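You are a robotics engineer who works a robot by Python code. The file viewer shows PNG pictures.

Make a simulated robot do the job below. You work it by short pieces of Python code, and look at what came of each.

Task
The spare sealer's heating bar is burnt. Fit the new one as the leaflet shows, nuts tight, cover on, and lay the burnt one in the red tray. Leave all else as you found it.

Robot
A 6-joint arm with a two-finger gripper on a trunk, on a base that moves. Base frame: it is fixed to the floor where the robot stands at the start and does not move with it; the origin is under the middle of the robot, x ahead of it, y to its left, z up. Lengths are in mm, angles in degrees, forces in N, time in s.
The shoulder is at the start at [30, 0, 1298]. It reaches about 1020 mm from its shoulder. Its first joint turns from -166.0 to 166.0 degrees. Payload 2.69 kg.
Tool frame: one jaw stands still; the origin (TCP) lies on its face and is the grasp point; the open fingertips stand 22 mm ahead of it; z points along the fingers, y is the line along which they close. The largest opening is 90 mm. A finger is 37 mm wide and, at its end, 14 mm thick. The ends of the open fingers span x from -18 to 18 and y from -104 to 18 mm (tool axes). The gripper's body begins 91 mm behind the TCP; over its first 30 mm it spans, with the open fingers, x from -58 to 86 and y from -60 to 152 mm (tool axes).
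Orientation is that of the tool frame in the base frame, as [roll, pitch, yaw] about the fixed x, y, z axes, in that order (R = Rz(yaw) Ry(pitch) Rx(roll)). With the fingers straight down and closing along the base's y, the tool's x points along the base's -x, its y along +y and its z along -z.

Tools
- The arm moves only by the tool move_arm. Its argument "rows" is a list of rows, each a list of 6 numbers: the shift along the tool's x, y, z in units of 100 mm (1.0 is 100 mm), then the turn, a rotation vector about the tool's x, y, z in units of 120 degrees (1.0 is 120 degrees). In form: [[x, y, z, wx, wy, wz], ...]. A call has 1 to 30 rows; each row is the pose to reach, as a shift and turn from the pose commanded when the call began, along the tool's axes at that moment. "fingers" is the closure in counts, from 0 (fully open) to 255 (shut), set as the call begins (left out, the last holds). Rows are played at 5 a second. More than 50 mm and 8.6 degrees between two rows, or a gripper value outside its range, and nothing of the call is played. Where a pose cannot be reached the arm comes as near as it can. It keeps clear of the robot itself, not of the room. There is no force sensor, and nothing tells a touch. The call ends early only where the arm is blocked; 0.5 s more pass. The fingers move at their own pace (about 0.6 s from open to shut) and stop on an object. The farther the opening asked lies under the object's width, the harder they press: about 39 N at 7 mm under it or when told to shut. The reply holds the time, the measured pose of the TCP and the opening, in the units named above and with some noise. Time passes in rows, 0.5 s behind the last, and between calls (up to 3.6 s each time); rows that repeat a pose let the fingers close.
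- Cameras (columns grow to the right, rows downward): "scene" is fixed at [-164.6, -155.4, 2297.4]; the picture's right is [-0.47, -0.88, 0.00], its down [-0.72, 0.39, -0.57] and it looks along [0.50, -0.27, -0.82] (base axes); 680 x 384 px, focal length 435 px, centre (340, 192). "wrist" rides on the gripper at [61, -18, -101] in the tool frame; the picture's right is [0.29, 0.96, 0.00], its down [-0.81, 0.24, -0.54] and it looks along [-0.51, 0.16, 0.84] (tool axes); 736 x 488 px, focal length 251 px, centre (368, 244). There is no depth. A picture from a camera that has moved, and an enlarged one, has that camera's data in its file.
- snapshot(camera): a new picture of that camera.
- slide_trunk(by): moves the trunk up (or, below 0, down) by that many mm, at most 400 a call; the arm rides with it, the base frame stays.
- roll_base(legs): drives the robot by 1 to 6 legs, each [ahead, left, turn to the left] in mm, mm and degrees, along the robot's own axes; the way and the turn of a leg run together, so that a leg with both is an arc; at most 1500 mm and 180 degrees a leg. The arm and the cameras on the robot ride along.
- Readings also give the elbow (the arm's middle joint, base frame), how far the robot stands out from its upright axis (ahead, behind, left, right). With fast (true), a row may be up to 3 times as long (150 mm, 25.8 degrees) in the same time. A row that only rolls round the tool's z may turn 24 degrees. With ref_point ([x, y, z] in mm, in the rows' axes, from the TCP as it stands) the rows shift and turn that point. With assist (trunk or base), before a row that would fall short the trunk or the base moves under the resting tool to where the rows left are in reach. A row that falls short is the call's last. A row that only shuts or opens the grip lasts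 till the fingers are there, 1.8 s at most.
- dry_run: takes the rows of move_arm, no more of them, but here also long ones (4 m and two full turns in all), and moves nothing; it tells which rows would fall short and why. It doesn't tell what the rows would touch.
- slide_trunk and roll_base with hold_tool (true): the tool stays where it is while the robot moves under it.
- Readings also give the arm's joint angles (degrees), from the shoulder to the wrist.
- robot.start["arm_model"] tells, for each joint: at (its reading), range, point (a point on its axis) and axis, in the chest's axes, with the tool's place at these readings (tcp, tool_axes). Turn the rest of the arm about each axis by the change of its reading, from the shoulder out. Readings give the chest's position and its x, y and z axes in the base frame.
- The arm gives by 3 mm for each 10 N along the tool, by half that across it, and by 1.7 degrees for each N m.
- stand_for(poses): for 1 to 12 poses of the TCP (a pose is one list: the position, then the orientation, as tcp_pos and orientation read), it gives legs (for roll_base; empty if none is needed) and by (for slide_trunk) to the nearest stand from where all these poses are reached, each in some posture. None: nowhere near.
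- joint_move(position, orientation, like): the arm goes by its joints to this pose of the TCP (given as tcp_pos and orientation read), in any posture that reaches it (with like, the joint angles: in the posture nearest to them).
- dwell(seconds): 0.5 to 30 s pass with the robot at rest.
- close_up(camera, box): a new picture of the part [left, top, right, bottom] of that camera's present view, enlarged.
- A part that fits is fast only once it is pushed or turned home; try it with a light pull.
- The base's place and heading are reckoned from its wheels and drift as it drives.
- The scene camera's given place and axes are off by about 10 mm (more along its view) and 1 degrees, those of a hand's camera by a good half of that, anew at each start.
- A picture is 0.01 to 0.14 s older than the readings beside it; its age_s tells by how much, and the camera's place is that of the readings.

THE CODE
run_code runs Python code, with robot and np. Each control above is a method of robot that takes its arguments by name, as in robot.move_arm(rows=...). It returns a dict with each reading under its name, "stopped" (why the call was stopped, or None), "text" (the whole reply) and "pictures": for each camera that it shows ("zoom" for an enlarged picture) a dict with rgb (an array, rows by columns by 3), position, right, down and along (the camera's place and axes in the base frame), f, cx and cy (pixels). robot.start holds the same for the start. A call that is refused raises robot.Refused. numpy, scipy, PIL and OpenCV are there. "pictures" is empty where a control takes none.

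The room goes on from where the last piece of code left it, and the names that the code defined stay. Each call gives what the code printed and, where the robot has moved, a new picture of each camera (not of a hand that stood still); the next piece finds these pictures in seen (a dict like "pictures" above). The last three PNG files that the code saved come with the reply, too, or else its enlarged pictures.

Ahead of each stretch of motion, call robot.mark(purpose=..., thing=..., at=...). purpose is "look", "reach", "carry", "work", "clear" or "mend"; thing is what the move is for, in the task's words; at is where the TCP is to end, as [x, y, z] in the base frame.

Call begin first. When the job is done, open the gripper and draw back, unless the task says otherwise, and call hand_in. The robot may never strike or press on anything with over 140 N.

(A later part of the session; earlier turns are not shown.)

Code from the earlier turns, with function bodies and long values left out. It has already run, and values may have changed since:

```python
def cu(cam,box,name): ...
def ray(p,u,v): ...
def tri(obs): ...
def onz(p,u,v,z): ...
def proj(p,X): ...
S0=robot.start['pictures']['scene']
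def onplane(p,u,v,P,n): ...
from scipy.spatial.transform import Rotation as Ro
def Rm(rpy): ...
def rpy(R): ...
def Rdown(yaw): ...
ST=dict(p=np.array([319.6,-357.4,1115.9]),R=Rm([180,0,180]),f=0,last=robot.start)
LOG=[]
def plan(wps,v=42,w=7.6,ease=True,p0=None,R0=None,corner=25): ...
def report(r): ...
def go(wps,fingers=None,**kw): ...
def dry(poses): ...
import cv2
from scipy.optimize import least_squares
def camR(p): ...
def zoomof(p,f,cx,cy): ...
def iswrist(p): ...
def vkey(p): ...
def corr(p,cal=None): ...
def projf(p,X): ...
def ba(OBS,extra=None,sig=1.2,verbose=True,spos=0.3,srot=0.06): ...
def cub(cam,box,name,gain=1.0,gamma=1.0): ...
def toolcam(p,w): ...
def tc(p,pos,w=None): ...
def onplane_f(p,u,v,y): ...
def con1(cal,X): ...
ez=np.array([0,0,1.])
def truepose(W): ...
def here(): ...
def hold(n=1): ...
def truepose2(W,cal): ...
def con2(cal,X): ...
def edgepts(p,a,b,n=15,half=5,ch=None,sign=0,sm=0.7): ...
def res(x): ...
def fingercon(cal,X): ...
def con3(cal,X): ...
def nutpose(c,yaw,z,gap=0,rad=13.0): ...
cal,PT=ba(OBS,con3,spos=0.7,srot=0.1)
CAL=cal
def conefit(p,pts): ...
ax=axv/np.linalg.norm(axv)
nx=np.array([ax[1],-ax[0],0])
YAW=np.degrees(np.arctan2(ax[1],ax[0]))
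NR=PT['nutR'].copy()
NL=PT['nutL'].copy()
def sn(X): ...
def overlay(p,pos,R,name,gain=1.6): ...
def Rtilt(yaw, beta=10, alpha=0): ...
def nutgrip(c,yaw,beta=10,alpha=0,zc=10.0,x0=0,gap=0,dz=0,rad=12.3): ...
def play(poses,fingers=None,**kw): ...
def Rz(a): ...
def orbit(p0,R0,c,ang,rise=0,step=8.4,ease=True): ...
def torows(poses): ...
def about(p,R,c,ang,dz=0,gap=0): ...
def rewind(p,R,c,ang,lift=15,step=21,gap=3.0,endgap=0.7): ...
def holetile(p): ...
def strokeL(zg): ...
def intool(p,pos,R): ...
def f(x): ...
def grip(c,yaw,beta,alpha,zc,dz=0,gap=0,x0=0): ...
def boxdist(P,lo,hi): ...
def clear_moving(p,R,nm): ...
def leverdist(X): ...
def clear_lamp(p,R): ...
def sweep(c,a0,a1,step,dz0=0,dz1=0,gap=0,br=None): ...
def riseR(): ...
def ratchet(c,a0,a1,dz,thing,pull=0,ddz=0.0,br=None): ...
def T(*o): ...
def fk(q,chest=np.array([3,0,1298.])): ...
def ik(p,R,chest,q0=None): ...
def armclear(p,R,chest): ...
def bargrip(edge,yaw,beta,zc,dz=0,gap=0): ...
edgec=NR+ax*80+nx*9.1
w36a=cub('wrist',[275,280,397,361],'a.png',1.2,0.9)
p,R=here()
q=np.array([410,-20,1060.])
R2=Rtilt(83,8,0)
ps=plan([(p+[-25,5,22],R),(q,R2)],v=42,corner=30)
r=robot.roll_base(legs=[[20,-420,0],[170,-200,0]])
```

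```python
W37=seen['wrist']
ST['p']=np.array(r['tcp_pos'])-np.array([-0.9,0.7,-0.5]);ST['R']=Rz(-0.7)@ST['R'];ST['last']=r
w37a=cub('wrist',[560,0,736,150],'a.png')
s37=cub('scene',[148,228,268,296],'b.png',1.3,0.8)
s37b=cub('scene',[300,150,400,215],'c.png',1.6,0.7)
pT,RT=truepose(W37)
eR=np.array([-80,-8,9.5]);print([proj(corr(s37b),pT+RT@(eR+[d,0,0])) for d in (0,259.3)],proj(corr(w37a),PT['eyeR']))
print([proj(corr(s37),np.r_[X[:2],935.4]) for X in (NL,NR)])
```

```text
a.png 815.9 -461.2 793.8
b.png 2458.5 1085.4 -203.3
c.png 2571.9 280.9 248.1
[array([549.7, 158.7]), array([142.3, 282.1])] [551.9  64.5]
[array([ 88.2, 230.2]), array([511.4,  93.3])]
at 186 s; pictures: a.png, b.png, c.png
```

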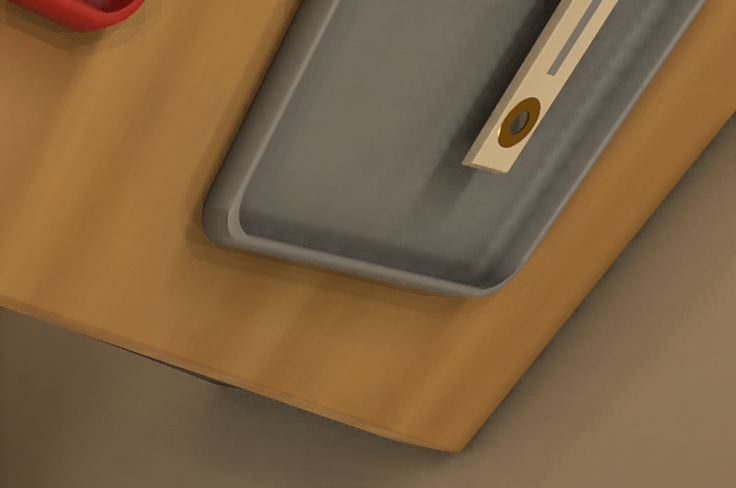

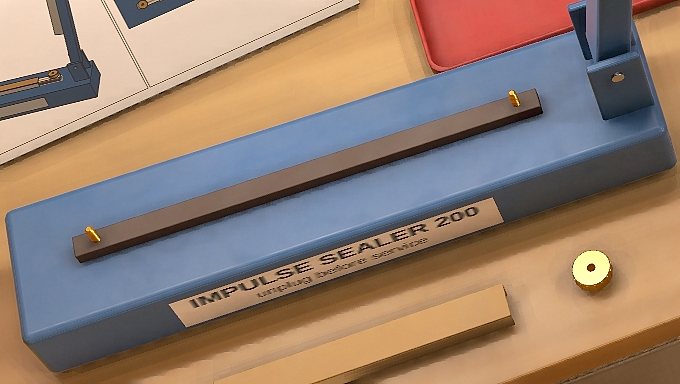

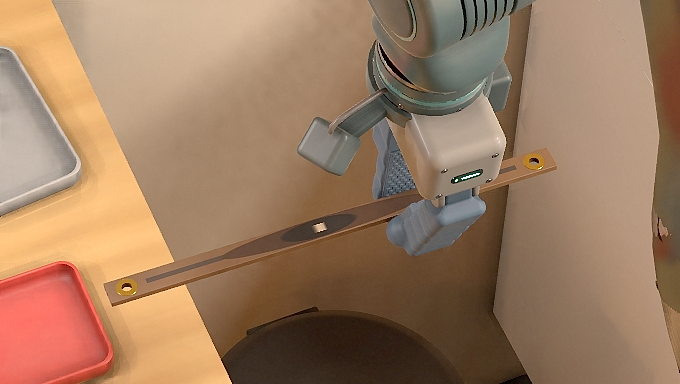

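```python
def mkdrift(x,c0):
    Rr=Rz(x[2]);t=np.array([x[0],x[1],0])+c0-Rr@c0;return Rr,t   # world = Rr@odom+t
c0=np.array([190,-624,0.])
eRt=onplane(toolcam(w36a,CAL['w']),398,314,[-80,0,0],[1,0,0]);print('eyelet in tool',eRt)
bd=Rtilt(YAW,11).T@ax
def f(x):
    Rr,t=mkdrift(x,c0);o=[]
    for d,uv in ((0,(534,161)),(259.3,(128,287))): o+=list(projf(corr(s37b),Rr@(pT+RT@(eRt+bd*d))+t)-uv)
    o+=list((projf(corr(w37a),Rr.T@(PT['eyeR']-t))-[519,122])/4)
    return np.array(o)
s=least_squares(f,[0,0,0]);print(s.x.round(2),s.fun.round(1));DR=mkdrift(s.x,c0)
def w2o(X): return DR[0].T@(np.array(X,float)-DR[1])
def o2w(X): return DR[0]@np.array(X,float)+DR[1]
red=np.array([[802.6,-139.2],[768.6,-489],[676.3,-476],[712.8,-130.1]]);rc=red.mean(0);ra=(red[0]+red[3]-red[1]-red[2])/2;print(rc,np.linalg.norm(ra),np.degrees(np.arctan2(ra[1],ra[0])))
ra=np.r_[ra/np.linalg.norm(ra),0];rn=np.array([ra[1],-ra[0],0])
ch=o2w([191.4,-624.2,1298.2])
for b in (11,6,2):
  for sh in (0,12):
    P=np.r_[rc,0]-ra*(50+sh)+rn*8+ez*877;print(b,sh,armclear(P,Rtilt(84.2,b),ch))
```

```text
eyelet in tool [-80.   -7.1   6.9]
[0.08 5.6  0.64] [ 0.5 -0.9 -0.9  0.8  0.4 -0.4]
[ 740.075 -308.575] 349.63149886702143 84.21358324977763
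11 0 {'q': [-29.0, 63.0, 97.0, -29.0, 13.0, 152.0], 'e': np.float64(0.0), 'fore': 19, 'wrist': 46, 'cam': 53, 'shelf': 133}
11 12 {'q': [-28.0, 63.0, 98.0, -31.0, 12.0, 153.0], 'e': np.float64(0.0), 'fore': 29, 'wrist': 55, 'cam': 57, 'shelf': 132}
6 0 {'q': [-28.0, 64.0, 94.0, -10.0, 18.0, 133.0], 'e': np.float64(0.0), 'fore': 24, 'wrist': 60, 'cam': 61, 'shelf': 98}
6 12 {'q': [-26.0, 63.0, 95.0, -10.0, 17.0, 132.0], 'e': np.float64(0.0), 'fore': 33, 'wrist': 68, 'cam': 65, 'shelf': 97}
2 0 {'q': [-27.0, 65.0, 91.0, -2.0, 23.0, 125.0], 'e': np.float64(0.0), 'fore': 28, 'wrist': 73, 'cam': 68, 'shelf': 78}
2 12 {'q': [-26.0, 64.0, 92.0, -2.0, 22.0, 124.0], 'e': np.float64(0.0), 'fore': 37, 'wrist': 81, 'cam': 72, 'shelf': 77}
at 186 s; pictures: none, as the robot has not moved
```

```python
Rr=Rtilt(84.2-0.64,8)
Pw=np.r_[rc,0]-ra*62+rn*7
def Wp(X,z): q=w2o(np.r_[X[:2],z]);return q
wps=[(Wp(Pw-ra*200-rn*8,985),Rr),(Wp(Pw-ra*20,915),Rr),(Wp(Pw,900),Rr),(Wp(Pw,880),Rr)]
ps=plan(wps,v=38,corner=40)
def pathclear(ps):
    for p,R in ps:
        a=armclear(o2w(p),DR[0]@R,ch);bar=np.array([o2w(p+R@np.array([x,-8,8])) for x in np.linspace(-95,195,12)])
        print(p.round(0),a['q'],a['e'],a['fore'],a['wrist'],a['cam'],a['shelf'],round(leverdist(bar).min()))
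pathclear(ps)
robot.mark(purpose='carry',thing='burnt heating bar',at=ps[-1][0].round(1).tolist())
r=play(ps)
w38a=cub('wrist',[250,250,470,400],'a.png')
s38=cub('scene',[205,170,335,255],'b.png',1.2,0.9)
```

```text
[ 612. -642. 1051.] [2.0, 28.0, 137.0, -5.0, 7.0, 100.0] 0.0 247 253 251 1420 175
[ 638. -626. 1034.] [-1.0, 32.0, 132.0, -7.0, 7.0, 104.0] 0.0 229 237 236 1420 162
[ 665. -610. 1016.] [-3.0, 37.0, 128.0, -8.0, 8.0, 107.0] 0.0 212 223 222 96 153
[ 691. -593.  999.] [-5.0, 41.0, 123.0, -9.0, 9.0, 110.0] 0.0 196 211 210 53 149
[ 710. -571.  983.] [-7.0, 44.0, 118.0, -10.0, 10.0, 113.0] 0.0 176 195 194 34 141
[ 719. -541.  970.] [-11.0, 47.0, 115.0, -12.0, 11.0, 118.0] 0.0 151 173 169 36 126
[ 724. -509.  957.] [-15.0, 49.0, 113.0, -14.0, 11.0, 124.0] 0.0 125 148 142 49 111
[ 730. -476.  944.] [-18.0, 52.0, 110.0, -15.0, 12.0, 128.0] 0.0 99 127 116 51 104
[ 735. -443.  931.] [-21.0, 54.0, 106.0, -15.0, 13.0, 132.0] 0.0 74 103 92 65 107
[ 740. -410.  918.] [-24.0, 57.0, 102.0, -15.0, 15.0, 135.0] 0.0 49 78 72 79 112
[ 743. -384.  897.] [-27.0, 60.0, 98.0, -16.0, 16.0, 138.0] 0.0 30 60 60 101 121
[ 743. -383.  880.] [-27.0, 63.0, 97.0, -17.0, 15.0, 139.0] 0.0 31 62 61 117 130
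t 189.8 tcp [744.4, -384.7, 877.8] [172.0, 0.0, 83.5] open 14.5 err [ 1.  -2.  -2.2] [ 0.    0.   -0.06] j [-27.2, 62.0, 0.0, 97.3, -17.8, 14.4, 139.9] stopped None
a.png 815.9 394.0 -19.5
b.png 1966.8 656.2 99.4
at 190 s; pictures: scene, wrist, a.png, b.png
```

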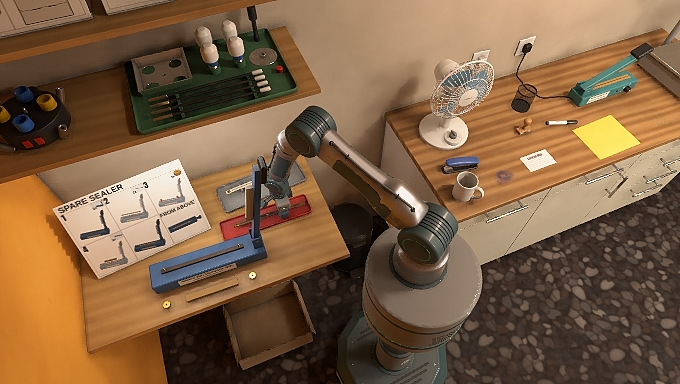

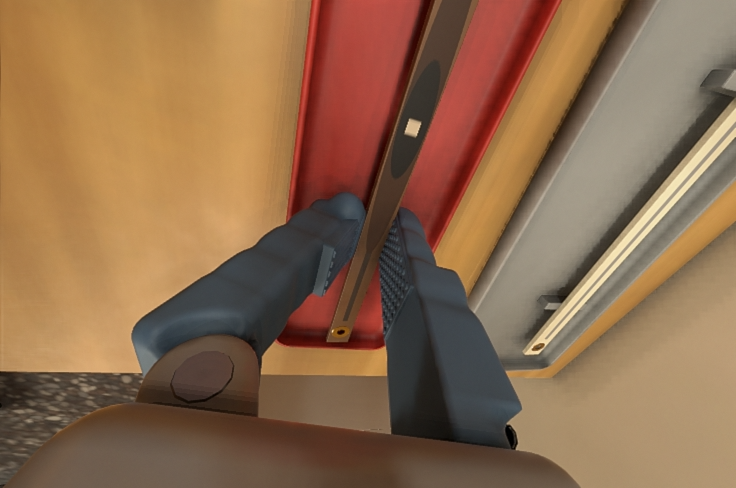

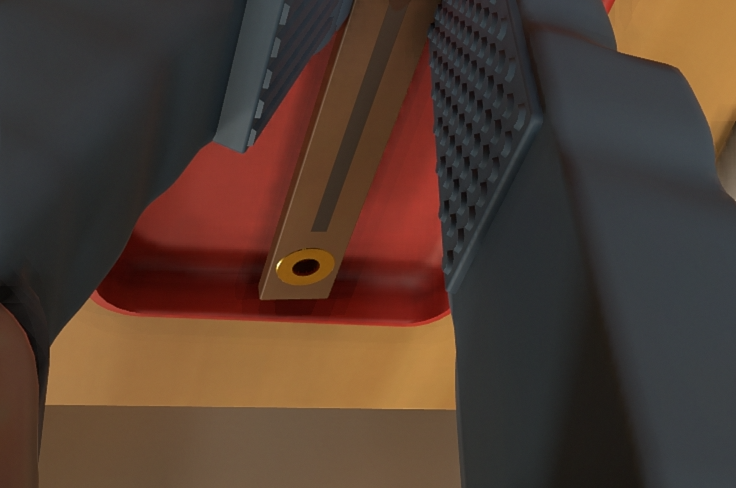

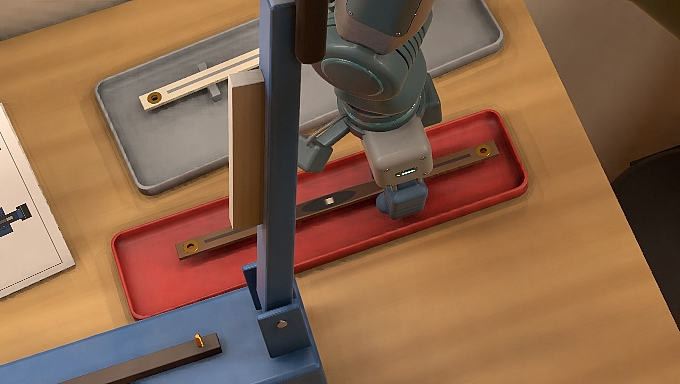

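```python
W38=seen['wrist'];w38b=robot.close_up(camera='wrist',box=[490,270,610,380])['pictures']['zoom']
p,R=here();p=p+ra*4-ez*3.3
r=play([(p+ez*1.2-ra*1.5,R),(p,R)])
robot.mark(purpose='clear',thing='burnt heating bar',at=(p+ez*30).round(1).tolist())
r=play([(p,R),(p+rn*0.7+ez*0.3,R),(p+rn*2+ez*1.5,R)],fingers=180)
EL,ER=PT['eyeL'].copy(),PT['eyeR'].copy();ba_=(EL-ER)/np.linalg.norm(EL-ER);bn=np.array([ba_[1],-ba_[0],0]);byaw=np.degrees(np.arctan2(ba_[1],ba_[0]));print(byaw,np.linalg.norm(EL-ER))
edgeN=w2o(EL-ba_*85+bn*8)
h=bargrip(edgeN,byaw-0.64,11,9.5,dz=28,gap=5)
p,R=here()
ps=plan([(p+ez*38,R),(h[0]+ez*12-bn*25,Rtilt(byaw-1,11)),h],v=36,corner=20)
pathclear(ps)
robot.mark(purpose='reach',thing='new heating bar',at=h[0].round(1).tolist())
r=play(ps)
```

```text
t 190.5 tcp [744.5, -380.5, 875.6] [171.9, 0.0, 83.5] open 14.5 err [ 0.7 -1.8 -1.1] [-0.01 -0.1  -0.06] j [-27.6, 62.5, 0.0, 96.7, -18.0, 14.5, 140.6] stopped None
t 191.7 tcp [745.7, -381.7, 876.7] [172.0, 0.1, 83.5] open 26.3 err [-0.1 -2.7 -1.5] [-0.1   0.01 -0.06] j [-27.5, 62.5, 0.0, 96.4, -17.5, 14.9, 139.9] stopped None
90.02171151686656 257.96282793294813
[ 746. -379.  895.] [-27.0, 61.0, 97.0, -15.0, 16.0, 138.0] 0.0 27 58 60 104 124
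[ 758. -374.  916.] [-27.0, 59.0, 96.0, -13.0, 19.0, 135.0] 0.0 23 61 68 76 125
[ 789. -363.  917.] [-27.0, 62.0, 89.0, -12.0, 22.0, 132.0] 0.0 20 77 93 50 151
[ 821. -351.  917.] [-27.0, 64.0, 81.0, -10.0, 26.0, 129.0] 0.0 19 98 114 40 178
[ 852. -340.  917.] [-26.0, 68.0, 73.0, -9.0, 31.0, 126.0] 0.0 20 122 135 34 207
[ 884. -328.  918.] [-26.0, 71.0, 64.0, -8.0, 35.0, 123.0] 0.0 22 148 160 35 235
[ 915. -320.  913.] [-26.0, 77.0, 53.0, -7.0, 41.0, 121.0] 0.0 28 177 187 56 265
[ 930. -320.  906.] [-25.0, 80.0, 46.0, -6.0, 44.0, 119.0] 0.0 35 192 202 70 281
t 193.8 tcp [909.2, -321.7, 910.7] [169.2, 0.4, 88.6] open 26.3 err [-21.1  -1.8   4.9] [-0.4   0.21 -0.78] j [-26.1, 75.0, 0.0, 55.9, -8.0, 39.6, 122.3] stopped stopped in row 8: the arm was blocked; the commanded pose is now the measured one
time_s: 193.8
tcp_pos: [909.2, -321.7, 910.7]
orientation: [169.2, 0.4, 88.6]
opening: 26.3
joint angles: [-26.1, 75.0, 0.0, 55.9, -8.0, 39.6, 122.3]
elbow: [584.0, -454.3, 1364.5]
joints allow a turn about the tool's z of: [50.0, -290.0]
trunk travel left (down, up): [-367.0, 173.0]
robot x, y, heading: [189.2, -624.4, -0.7]
stands out: [863.0, 270.0, 401.0, 270.0]
chest position: [194.7, -622.3, 1297.9]
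chest axes: [[0.9999, -0.0134, -0.0041], [0.0134, 0.9999, -0.0018], [0.0041, 0.0018, 1.0]]
stopped in row 8: the arm was blocked; the commanded pose is now the measured one
Traceback (most recent call last):
  File "code78", line 14, in <module>
    r=play(ps)
  File "code41", line 10, in play
    if r['stopped'] or 'out of reach' in r['text']: print(r['text']);raise RuntimeError('stopped')
                                                                     ^^^^^^^^^^^^^^^^^^^^^^^^^^^^^
RuntimeError: stopped
at 194 s; pictures: scene, wrist, 328_zoom.png
```

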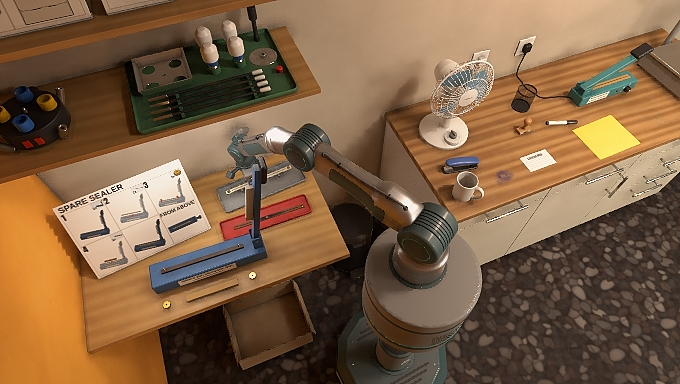

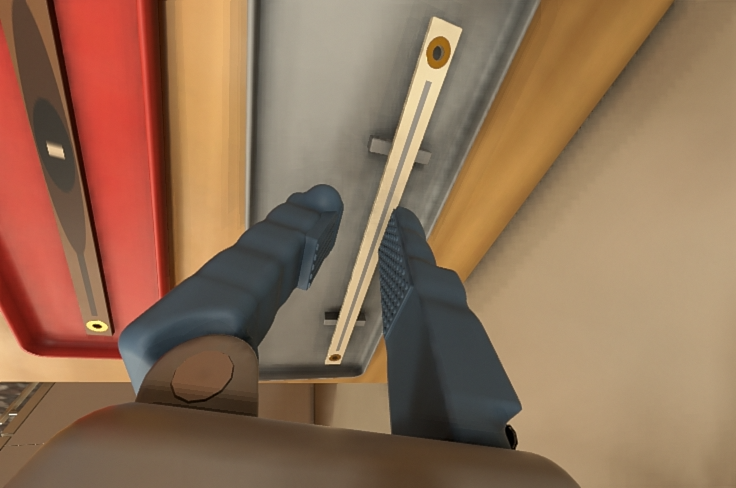

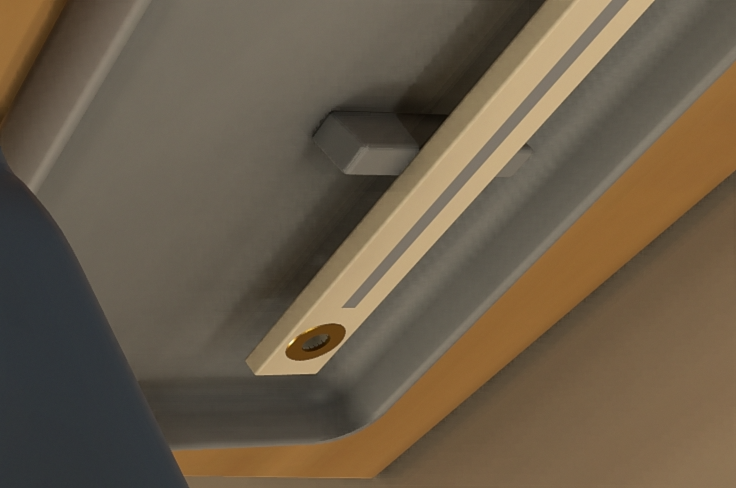

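```python
r=LOG[-1];W39=seen['wrist']
ST['p']=np.array(r['tcp_pos']);ST['R']=Rm(r['orientation'])
s39=cub('scene',[205,110,325,200],'a.png',1.3,0.8)
s39b=cub('scene',[148,228,268,296],'b.png',1.3,0.8)
c=corr(W39);B=np.array([onz(c,u,v,850) for u,v in edgepts(W39,(665,12),(470,277),n=6,half=6,ch=[1,0,-1.3])]);print('desk back edge (odom)',B)
pT,RT=truepose(W39);print(pT,rpy(RT))
print('eyes',onz(c,438,53,868.4),onz(c,335,357,868.4),w2o(EL),w2o(ER))
print('shift of sealer picture',cv2.phaseCorrelate(s37['rgb'][...,0].astype(np.float32),s39b['rgb'][...,0].astype(np.float32)))
w39c=cub('wrist',[430,120,736,400],'c.png',1.2,0.9)
```

```text
a.png 1857.5 660.0 349.9
b.png 2458.5 1085.4 -203.3
desk back edge (odom) [[1056.3 -172.   850. ]
 [1053.5 -199.   850. ]
 [1050.1 -231.4  850. ]
 [1046.  -270.7  850. ]
 [1041.  -319.8  850. ]
 [1034.5 -382.4  850. ]]
[ 909.99993554 -320.47076358  911.70608614] [169.29   0.37  88.81]
eyes [ 919.7 -230.5  868.4] [ 918.  -488.7  868.4] [ 920.01846556 -234.79068559  868.43298915] [ 917.23695798 -492.73851716  868.43185878]
shift of sealer picture ((-0.004863626573865076, -0.008298577992889022), 0.9710177729527155)
c.png 437.1 94.6 216.1
at 194 s; pictures: a.png, b.png, c.png
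```

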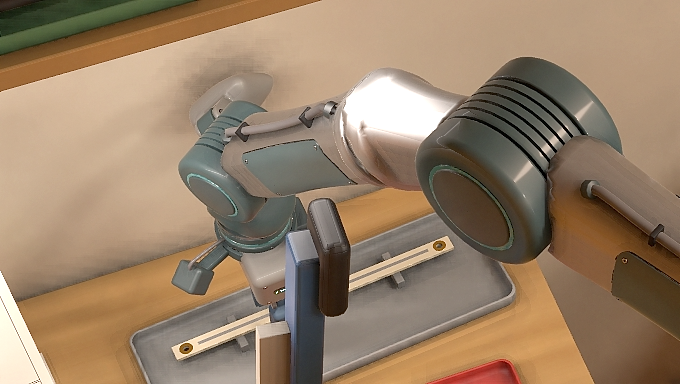

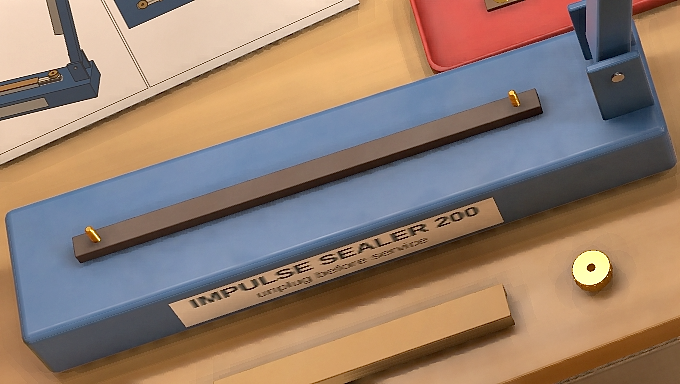

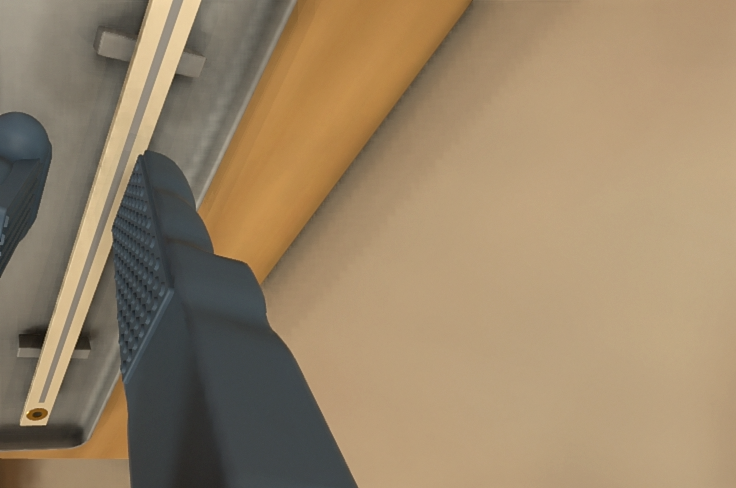

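```python
w39a=cub('wrist',[380,10,502,91],'a.png');w39b=cub('wrist',[275,305,397,386],'b.png')
w39d=cub('wrist',[340,120,462,201],'c.png')
wn=np.array([np.cos(np.radians(-5.9)),np.sin(np.radians(-5.9)),0])
LP=np.array([[-10,152,-91],[-10,157,-110],[-58,135,-110],[-68,134,-128.5],[-10,160,-140]])
def lampout(p,R): return ((LP@R.T+p)@wn).max()
touch=lampout(ST['p'],ST['R']);print(touch,np.array([1041,-319.8,0])@wn)
eL,eR_=onz(corr(W39),438,53,868.4),onz(corr(W39),335,357,868.4)
b_=(eL-eR_)/np.linalg.norm(eL-eR_);n_=np.array([b_[1],-b_[0],0]);by=np.degrees(np.arctan2(b_[1],b_[0]));print(by)
off=ST['p']-pT
edgeN=eL-b_*85+n_*8+off
for beta,zc in ((20,11.4),(22,12.0),(24,12.6)):
    for dz,g in ((25,3),(0,2)):
        P=bargrip(edgeN,by,beta,zc,dz=dz,gap=g);print(beta,dz,P[0].round(1),'wall gap',round(touch-lampout(*P),1),armclear(o2w(P[0]),DR[0]@P[1],ch))
print('now',armclear(o2w(ST['p']),DR[0]@ST['R'],ch))
```

```text
a.png 1510.9 -71.8 1409.8
b.png 1510.9 560.8 -367.5
c.png 1510.9 169.2 747.1
1071.356721203595 1068.35868588354
89.62276755325279
20 25 [ 925.4 -316.8  903.1] wall gap 6.1 {'q': [-27.0, 75.0, 59.0, -18.0, 28.0, 131.0], 'e': np.float64(0.0), 'fore': 20, 'wrist': 151, 'cam': 184, 'shelf': 62}
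20 0 [ 924.4 -316.8  878.1] wall gap 7.1 {'q': [-27.0, 78.0, 57.0, -19.0, 28.0, 132.0], 'e': np.float64(0.0), 'fore': 23, 'wrist': 150, 'cam': 184, 'shelf': 84}
22 25 [ 924.8 -316.8  903.5] wall gap 11.5 {'q': [-27.0, 75.0, 62.0, -23.0, 26.0, 136.0], 'e': np.float64(0.0), 'fore': 17, 'wrist': 142, 'cam': 181, 'shelf': 59}
22 0 [ 923.8 -316.8  878.5] wall gap 12.5 {'q': [-27.0, 78.0, 60.0, -23.0, 25.0, 137.0], 'e': np.float64(0.0), 'fore': 20, 'wrist': 142, 'cam': 181, 'shelf': 81}
24 25 [ 924.2 -316.8  903.9] wall gap 17.1 {'q': [-27.0, 74.0, 64.0, -28.0, 23.0, 141.0], 'e': np.float64(0.0), 'fore': 15, 'wrist': 134, 'cam': 178, 'shelf': 65}
24 0 [ 923.2 -316.8  878.9] wall gap 18.1 {'q': [-27.0, 77.0, 62.0, -29.0, 22.0, 142.0], 'e': np.float64(0.0), 'fore': 18, 'wrist': 133, 'cam': 178, 'shelf': 87}
now {'q': [-26.0, 76.0, 54.0, -8.0, 40.0, 122.0], 'e': np.float64(0.0), 'fore': 26, 'wrist': 172, 'cam': 182, 'shelf': 54}
at 194 s; pictures: a.png, b.png, c.png
```

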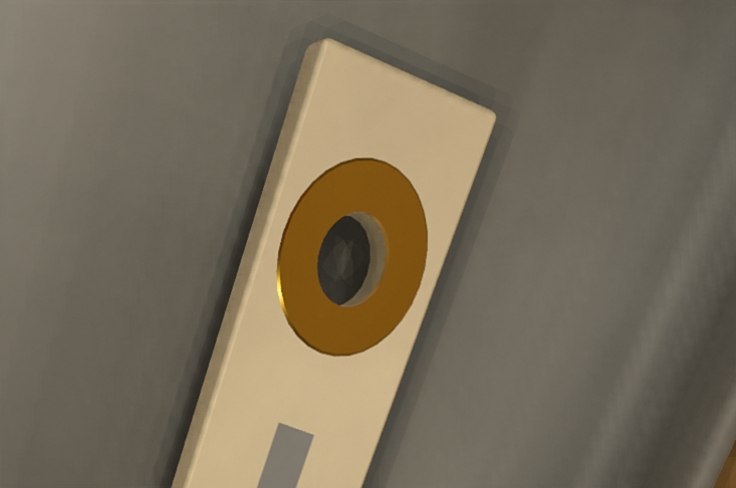

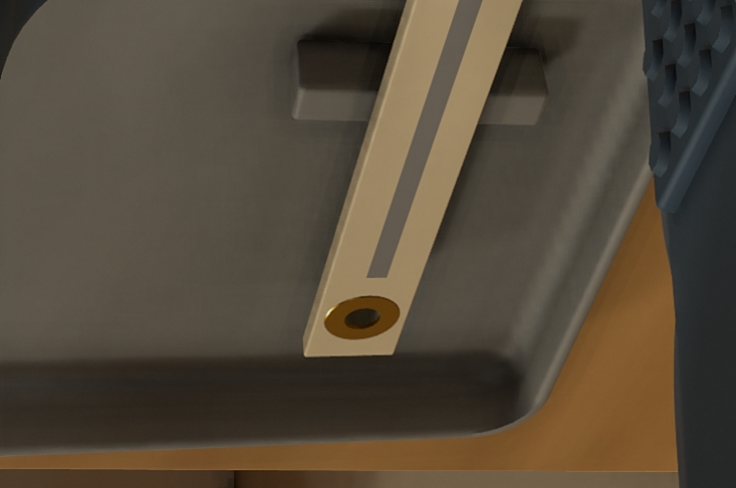

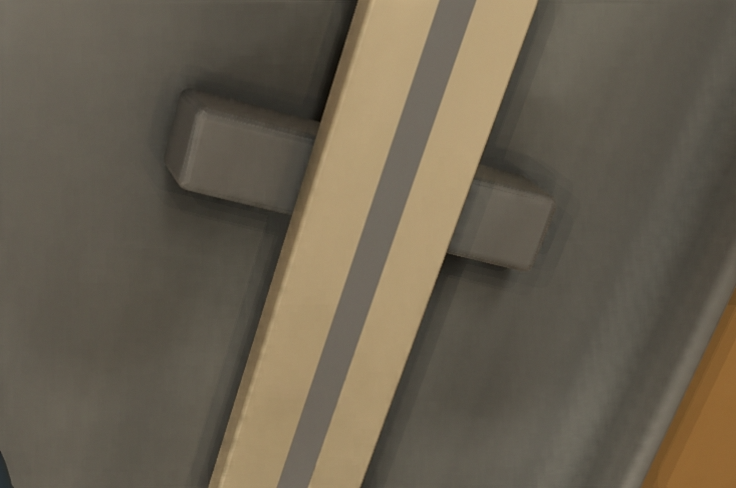

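```python
print(tri([(corr(w38b),316,341),(corr(w39b),362,317)]))
for z in (867,868,869):
    a,b=onz(corr(w39a),352,258,z),onz(corr(w39b),362,317,z);print(z,a,b,np.linalg.norm(a-b))
ZB=867.9
eL,eR_=onz(corr(w39a),352,258,ZB),onz(corr(w39b),362,317,ZB)
b_=(eL-eR_)/np.linalg.norm(eL-eR_);n_=np.array([b_[1],-b_[0],0]);by=np.degrees(np.arctan2(b_[1],b_[0]));print(by)
edgeN=eL-b_*85+n_*8+off;edgeN[2]-=0.3
p,R=here()
ps=[(p-n_*2,Rtilt(88.9,13.5)),(p+n_*1-ez*2,Rtilt(89.3,19)),bargrip(edgeN,by,22,12,dz=26,gap=-3),bargrip(edgeN,by,22,12,dz=21,gap=2),bargrip(edgeN,by,22,12,dz=16,gap=3)]
print([round(touch-lampout(*q),1) for q in ps])
robot.mark(purpose='mend',thing='new heating bar',at=ps[-1][0].round(1).tolist())
r=play(ps,fingers=190)
w40a=cub('wrist',[385,5,507,86],'a.png');w40b=cub('wrist',[290,320,412,401],'b.png')
s40=cub('scene',[205,110,325,200],'c.png',1.3,0.8)
```

```text
(array([ 918.7, -491.9,  867.1]), [0.0, 0.0])
867 [ 920.4 -230.1  867. ] [ 918.8 -492.1  867. ] 262.0048854506343
868 [ 920.  -230.3  868. ] [ 918.4 -490.4  868. ] 260.1049211376055
869 [ 919.6 -230.4  869. ] [ 918.  -488.8  869. ] 258.40495351289223
89.62581083224347
[np.float64(8.5), np.float64(18.4), np.float64(17.1), np.float64(12.2), np.float64(11.2)]
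t 195.6 tcp [924.9, -317.4, 894.2] [158.7, 0.1, 89.9] open 22.2 err [-0.3 -0.8  0.5] [-0.1   0.7   0.27] j [-27.2, 75.0, 0.0, 61.6, -22.2, 25.7, 135.1] stopped None
a.png 1510.9 -101.9 1439.9
b.png 1510.9 470.4 -457.9
c.png 1857.5 660.0 349.9
at 196 s; pictures: scene, wrist, a.png, b.png, c.png
```

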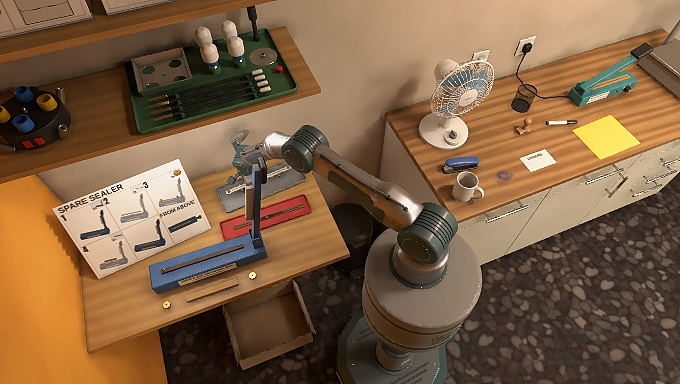

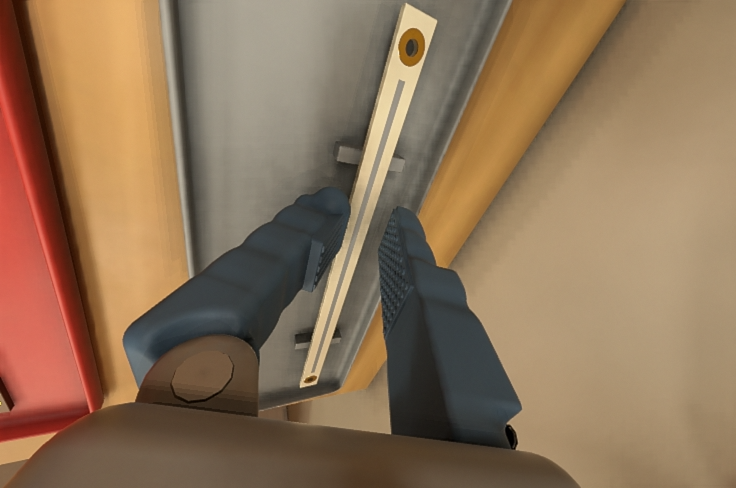

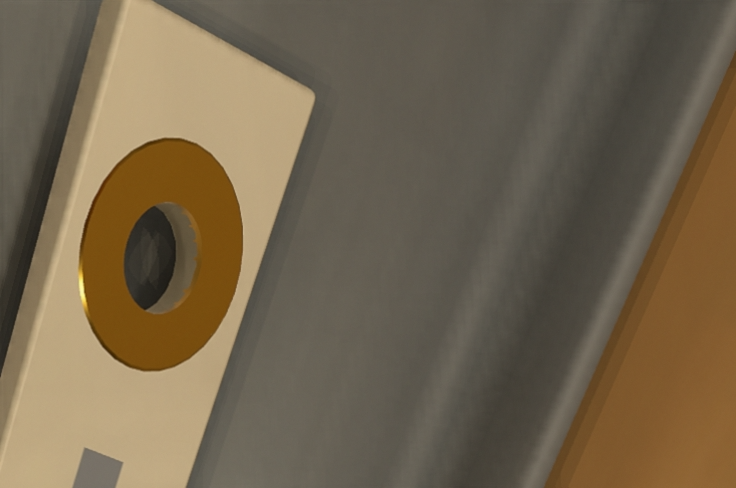

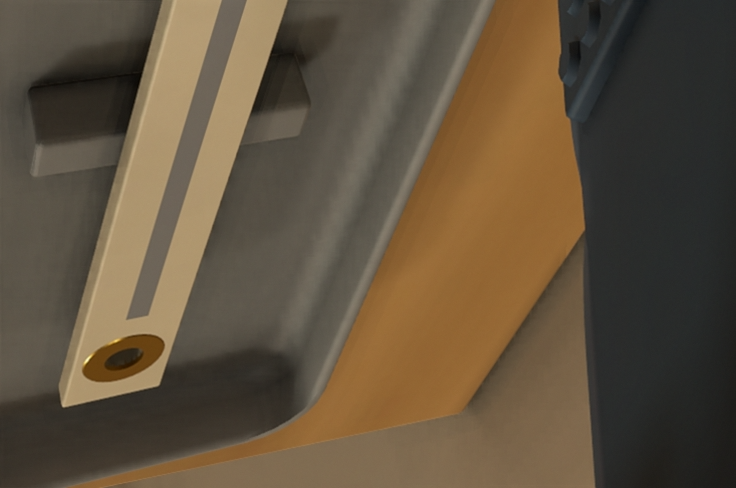

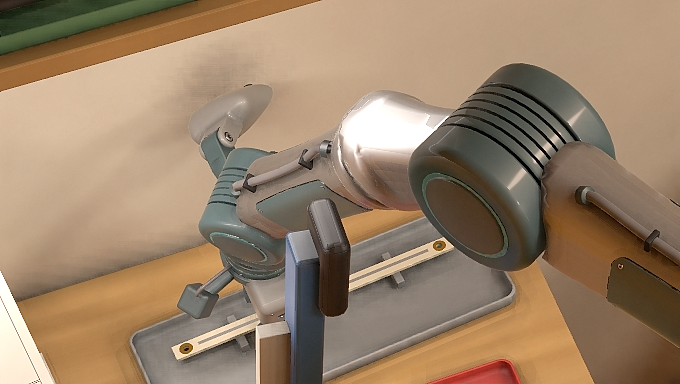

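```python
W40=seen['wrist'];pT,RT=truepose(W40)
def barfit(pa,uva,pb,uvb,L=259.6):
    f=lambda z:np.linalg.norm(onzf(corr(pa),*uva,z)-onzf(corr(pb),*uvb,z))-L
    from scipy.optimize import brentq
    z=brentq(f,800,min(pa['position'][2]-40,1050));return onzf(corr(pa),*uva,z),onzf(corr(pb),*uvb,z)
def onzf(p,u,v,z):
    o,d=ray(p,u,v);return o+d*(z-o[2])/d[2]
eL,eR_=barfit(w40a,(162,257),w40b,(124,358));print(eL.round(1),eR_.round(1),pT.round(1),rpy(RT),ST['p'].round(1))
ST['R']=Ro.from_matrix([RT,Rm(LOG[-1]['orientation'])]).mean().as_matrix();ST['p']=pT.copy()
b_=(eL-eR_)/np.linalg.norm(eL-eR_);n_=np.array([b_[1],-b_[0],0]);by=np.degrees(np.arctan2(b_[1],b_[0]));print(by)
edgeN=eL-b_*85+n_*8;edgeN[2]=(edgeN[2]+867.9)/2-0.3
ps=[bargrip(edgeN,by,22,12,dz=dz,gap=g) for dz,g in ((12,2.8),(6,2.6),(1.5,1.8),(0,0.0))]
print([round(touch-lampout(*q),1) for q in ps])
robot.mark(purpose='reach',thing='new heating bar',at=ps[-1][0].round(1).tolist())
r=play(ps)
w41=cub('wrist',[310,170,432,251],'a.png',1.1,0.9)
```

```text
[ 918.4 -233.2  869.2] [ 916.7 -492.8  869.2] [ 924.5 -319.1  896.2] [1.5873e+02 7.0000e-02 8.9860e+01] [ 925.2 -316.6  893.7]
89.60701536994985
[np.float64(12.1), np.float64(12.3), np.float64(13.1), np.float64(14.9)]
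t 196.7 tcp [924.3, -316.7, 881.6] [157.7, -0.2, 89.3] open 21.4 err [2.9 1.6 2.2] [ 0.2  -0.3  -0.31] j [-27.5, 76.3, 0.0, 61.8, -25.3, 23.6, 139.1] stopped None
a.png 1510.9 349.9 445.8
at 197 s; pictures: scene, wrist, a.png
```

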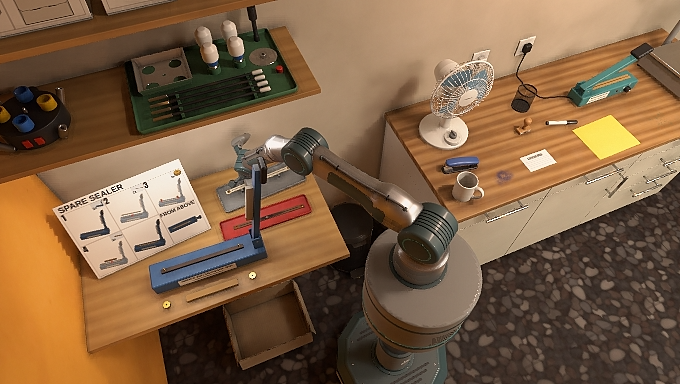

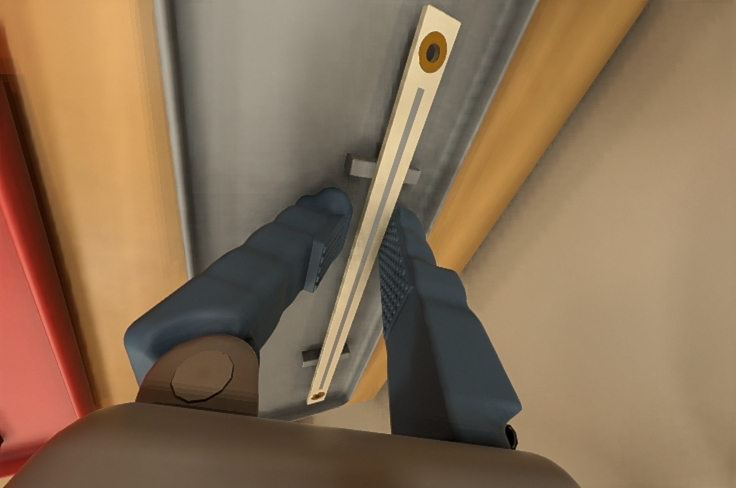

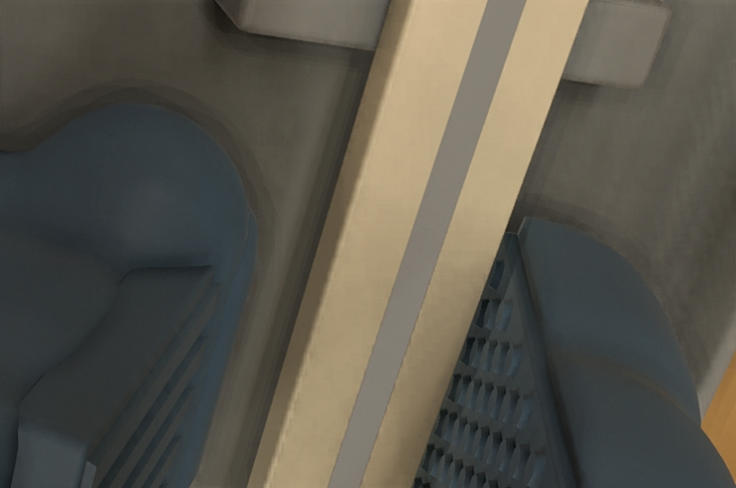

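```python
W41=seen['wrist'];pT,RT=truepose(W41)
w41a=cub('wrist',[385,5,507,86],'a.png');w41b=cub('wrist',[270,335,392,416],'b.png')
print(pT,rpy(RT))
```

```text
a.png 1510.9 -101.9 1439.9
b.png 1510.9 590.9 -548.2
[ 921.91411602 -316.77186679  879.12369886] [157.7   -0.25  89.43]
at 197 s; pictures: a.png, b.png
```

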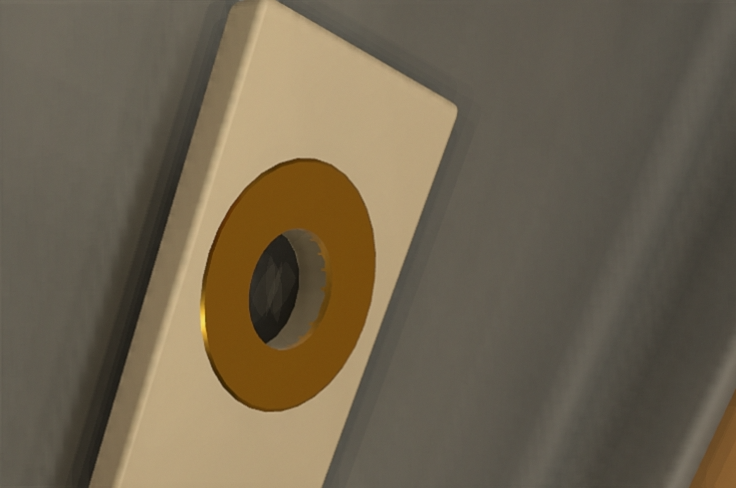

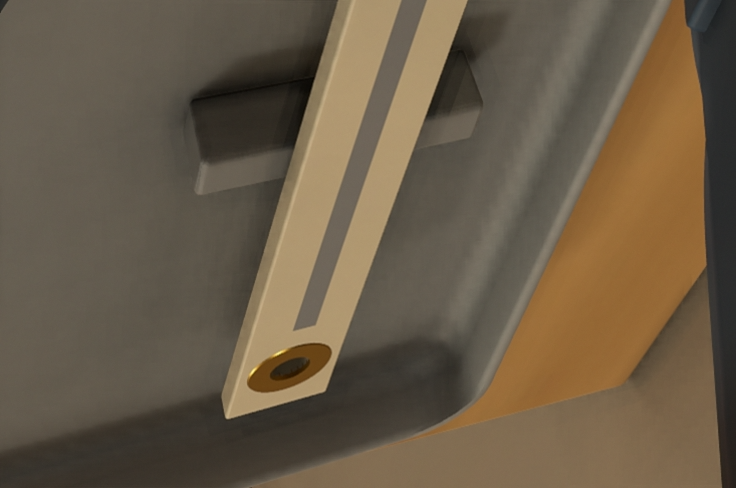

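```python
eL,eR_=barfit(w41a,(289,288),w41b,(290,367));print(eL.round(1),eR_.round(1))
tL,tR=RT.T@(eL-pT),RT.T@(eR_-pT);k=tL[0]/(tL[0]-tR[0]);mid=tL+(tR-tL)*k;print(tL.round(1),tR.round(1),'centre at x=0',mid.round(1),'edge',(mid+RT.T@n_*8).round(1))
o=corr(w41b);top=onzf(o,200,162,eL[2]-4.3);print('rest top corner',top.round(1),'rest foot',onplane(o,190,101,top,b_))
```

```text
[ 918.7 -231.8  866.8] [ 917.1 -491.4  866.8]
[84.9 -8.6 10.2] [-174.7   -7.2    9.5] centre at x=0 [ 0.  -8.1  9.9] edge [ 0.  -0.7 13. ]
rest top corner [ 897.1 -437.4  862.5] rest foot [ 897.4 -437.4  853.7]
at 197 s; pictures: none, as the robot has not moved
```

```python
r=play(hold(1),fingers=255)
w42=cub('wrist',[310,170,432,251],'a.png',1.1,0.9)
p,R=here()
if 11<r['opening']<18:
    robot.mark(purpose='carry',thing='new heating bar',at=(p+ez*28-n_*8).round(1).tolist())
    r=play([(p+ez*z-n_*g,R) for z,g in ((3,0),(9,0.5),(18,3),(28,8))])
w43a=cub('wrist',[385,5,507,86],'b.png');w43b=cub('wrist',[270,335,392,416],'c.png')
```

```text
t 197.5 tcp [921.5, -314.9, 879.0] [157.7, -0.1, 89.3] open 14.2 err [ 0.1  3.4 -0.4] [ 0.1  -0.3  -0.31] j [-27.6, 76.3, 0.0, 61.9, -25.7, 23.5, 139.5] stopped None
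a.png 1510.9 349.9 445.8
t 198.9 tcp [914.3, -315.2, 906.8] [157.8, -0.2, 89.3] open 14.2 err [ 0.9  3.  -0.6] [ 0.2  -0.2  -0.31] j [-27.9, 72.1, 0.0, 66.6, -26.1, 23.2, 140.3] stopped None
b.png 1510.9 -101.9 1439.9
c.png 1510.9 590.9 -548.2
at 199 s; pictures: scene, wrist, a.png, b.png, c.png
```

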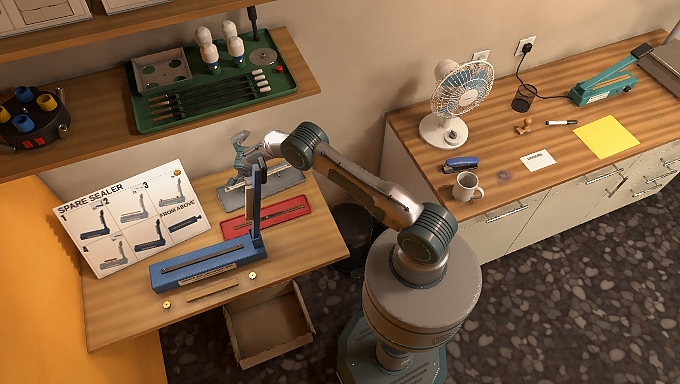

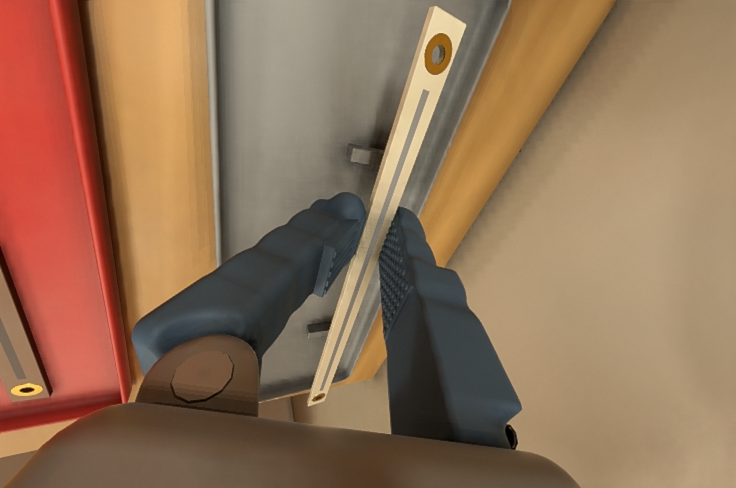

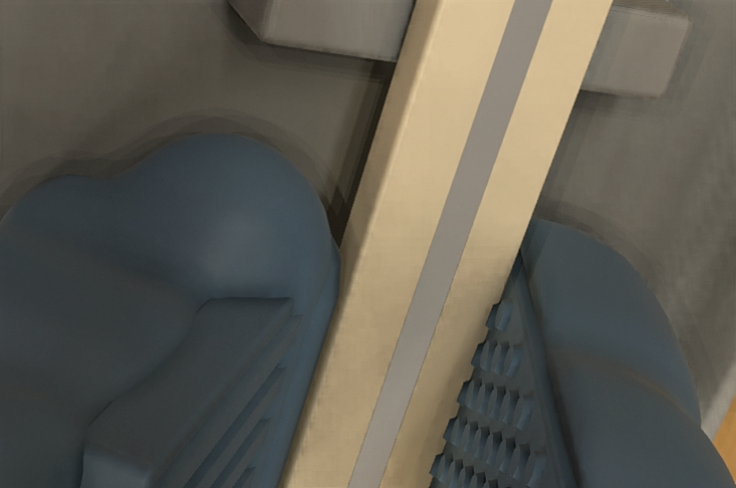

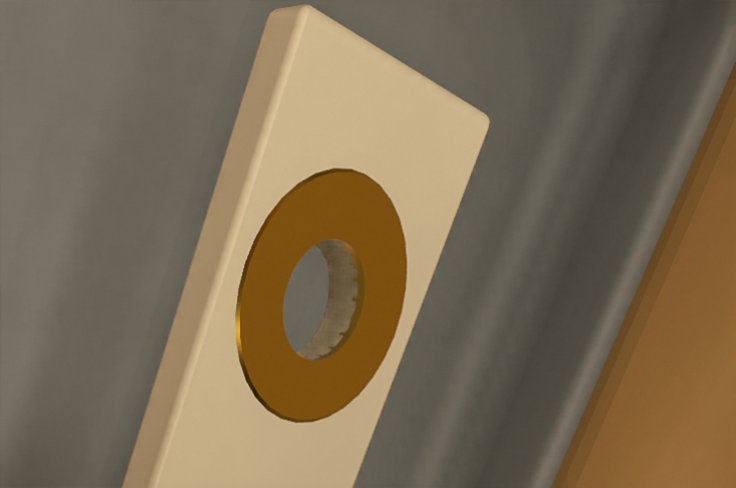

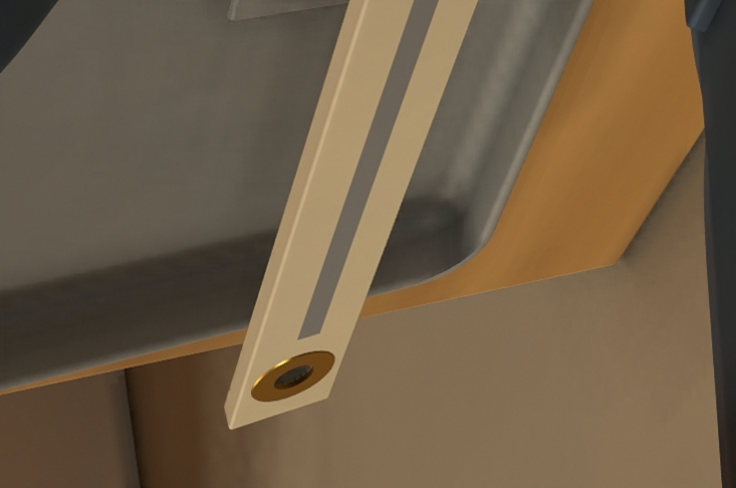

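```python
W43=seen['wrist']
p,R=here()
q=np.array([598,-649,1060.]);R2=Rtilt(82.3,9)
ps=plan([(np.array([850,-430,950.]),Rtilt(88,19)),(np.array([730,-600,1010.]),Rtilt(85,12)),(q,R2)],v=40,corner=50)
def pathclear(ps,xs=(-190,100)):
    for p,R in ps:
        a=armclear(o2w(p),DR[0]@R,ch);bar=np.array([o2w(p+R@np.array([x,-8,8])) for x in np.linspace(*xs,12)])
        print(p.round(0),a['q'],a['e'],a['fore'],a['wrist'],a['cam'],a['shelf'],round(leverdist(bar).min()),'wall',round(touch-lampout(p,R)),'lamp',min(clear_lamp(o2w(p),DR[0]@R)))
pathclear(ps)
```

```text
[ 904. -334.  913.] [-26.0, 70.0, 70.0, -25.0, 22.0, 139.0] 0.0 21 127 167 43 257 wall 29 lamp 239.2
[ 886. -366.  926.] [-25.0, 66.0, 78.0, -27.0, 19.0, 139.0] 0.0 36 123 165 28 240 wall 42 lamp 233.1
[ 868. -398.  938.] [-22.0, 62.0, 85.0, -28.0, 16.0, 139.0] 0.0 52 125 155 6 226 wall 54 lamp 231.4
[ 849. -429.  949.] [-20.0, 58.0, 92.0, -29.0, 14.0, 139.0] 0.0 71 131 151 -4 216 wall 68 lamp 233.2
[ 829. -460.  961.] [-18.0, 55.0, 98.0, -28.0, 12.0, 137.0] 0.0 91 139 152 -11 210 wall 82 lamp 239.1
[ 807. -490.  971.] [-15.0, 52.0, 103.0, -27.0, 11.0, 133.0] 0.0 112 148 158 -6 209 wall 98 lamp 248.3
[ 786. -521.  982.] [-12.0, 48.0, 108.0, -24.0, 10.0, 128.0] 0.0 135 162 170 -10 214 wall 113 lamp 261.4
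[ 765. -551.  993.] [-9.0, 45.0, 112.0, -19.0, 9.0, 122.0] 0.0 159 181 186 -1 224 wall 128 lamp 277.8
[ 742. -580. 1004.] [-6.0, 43.0, 117.0, -15.0, 9.0, 115.0] 0.0 183 201 205 9 237 wall 144 lamp 295.3
[ 715. -602. 1015.] [-4.0, 39.0, 121.0, -11.0, 8.0, 110.0] 0.0 203 217 219 30 247 wall 167 lamp 304.9
[ 683. -617. 1028.] [-2.0, 36.0, 127.0, -10.0, 7.0, 107.0] 0.0 218 228 228 75 252 wall 195 lamp 307.9
[ 649. -630. 1041.] [-0.0, 32.0, 132.0, -9.0, 6.0, 105.0] 0.0 232 240 239 1420 259 wall 226 lamp 311.4
[ 615. -643. 1054.] [2.0, 28.0, 137.0, -7.0, 6.0, 102.0] 0.0 248 254 251 1420 270 wall 257 lamp 318.5
[ 598. -649. 1060.] [3.0, 26.0, 140.0, -5.0, 6.0, 99.0] 0.0 256 261 256 1420 277 wall 272 lamp 323.2
at 199 s; pictures: none, as the robot has not moved
```

```python
ss=cub('scene',[265,15,335,105],'a.png')
wnw=np.array([np.cos(np.radians(-5.4)),np.sin(np.radians(-5.4)),0]);wP=o2w([1044,-319.8,850]);wl=np.array([-wnw[1],wnw[0],0])
c=corr(S0);b=onplane(c,286,27,wP,wnw);f_=onz(c,320,90,b[2]);f2_=onz(c,0,178,b[2]);print(b,f_,f2_,(f_-wP)@wnw,(f2_-wP)@wnw)
SH=((f_-wP)@wnw,(f_-wP)@wl,b[2])
def shelfdist(X):
    P=np.c_[(X-wP)@wnw,(X-wP)@wl,X[:,2]];return boxdist(P,np.array([SH[0],SH[1],SH[2]-25]),np.array([50,900,SH[2]+10]))
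def shelfclear(p,R,chest):
    q,e=ik(p,R,chest);P=fk(q,chest)[2];fore=np.linspace(P[2],P[4],30)
    return round(min((shelfdist(fore)-np.linspace(50,45,30)).min(),shelfdist(P[2:3])[0]-82))
print([shelfclear(o2w(p),DR[0]@R,ch) for p,R in ps])
ps=plan([(np.array([835,-440,925.]),Rtilt(88,16)),(np.array([700,-610,975.]),Rtilt(85,9)),(q,R2)],v=40,corner=50)
print([shelfclear(o2w(p),DR[0]@R,ch) for p,R in ps]);pathclear(ps)
```

```text
a.png 1857.5 510.7 755.2
[1014.9 -577.4 1439.6] [ 699.4 -543.8 1439.6] [ 787.9  289.3 1439.6] -317.2148715669479 -307.5092735252296
[55, 51, 41, 35, 32, 31, 32, 36, 47, 64, 85, 109, 134, 147]
[55, 52, 45, 40, 37, 37, 39, 44, 56, 72, 92, 113, 136, 147]
[ 903. -334.  910.] [-26.0, 71.0, 70.0, -25.0, 22.0, 138.0] 0.0 21 127 166 46 256 wall 30 lamp 238.9
[ 882. -367.  914.] [-24.0, 67.0, 78.0, -25.0, 19.0, 137.0] 0.0 37 124 162 26 238 wall 43 lamp 232.4
[ 861. -400.  919.] [-22.0, 64.0, 85.0, -25.0, 16.0, 136.0] 0.0 55 127 153 19 222 wall 57 lamp 231.2
[ 839. -432.  925.] [-20.0, 61.0, 91.0, -24.0, 14.0, 133.0] 0.0 74 136 149 4 211 wall 71 lamp 234.4
[ 817. -462.  932.] [-17.0, 58.0, 97.0, -23.0, 12.0, 131.0] 0.0 94 147 151 -1 205 wall 88 lamp 240.5
[ 793. -492.  940.] [-15.0, 55.0, 103.0, -23.0, 10.0, 129.0] 0.0 115 161 158 6 203 wall 105 lamp 249.6
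[ 770. -522.  949.] [-12.0, 52.0, 108.0, -21.0, 9.0, 126.0] 0.0 137 174 170 4 209 wall 122 lamp 262.7
[ 746. -552.  958.] [-9.0, 49.0, 113.0, -19.0, 7.0, 121.0] 0.0 160 192 188 15 220 wall 140 lamp 279.5
[ 722. -581.  967.] [-6.0, 47.0, 117.0, -15.0, 6.0, 114.0] 0.0 185 212 209 39 237 wall 158 lamp 298.9
[ 697. -605.  981.] [-3.0, 43.0, 122.0, -10.0, 6.0, 108.0] 0.0 206 228 226 59 250 wall 178 lamp 314.2
[ 670. -621. 1000.] [-1.0, 39.0, 127.0, -10.0, 5.0, 107.0] 0.0 222 238 237 112 259 wall 203 lamp 322.5
[ 641. -633. 1024.] [0.0, 34.0, 133.0, -9.0, 5.0, 105.0] 0.0 235 246 245 1420 264 wall 231 lamp 320.1
[ 612. -644. 1048.] [2.0, 29.0, 138.0, -7.0, 5.0, 102.0] 0.0 249 256 255 1420 272 wall 259 lamp 321.1
[ 598. -649. 1060.] [3.0, 26.0, 140.0, -5.0, 6.0, 99.0] 0.0 256 261 256 1420 277 wall 272 lamp 323.2
at 199 s; pictures: a.png
```

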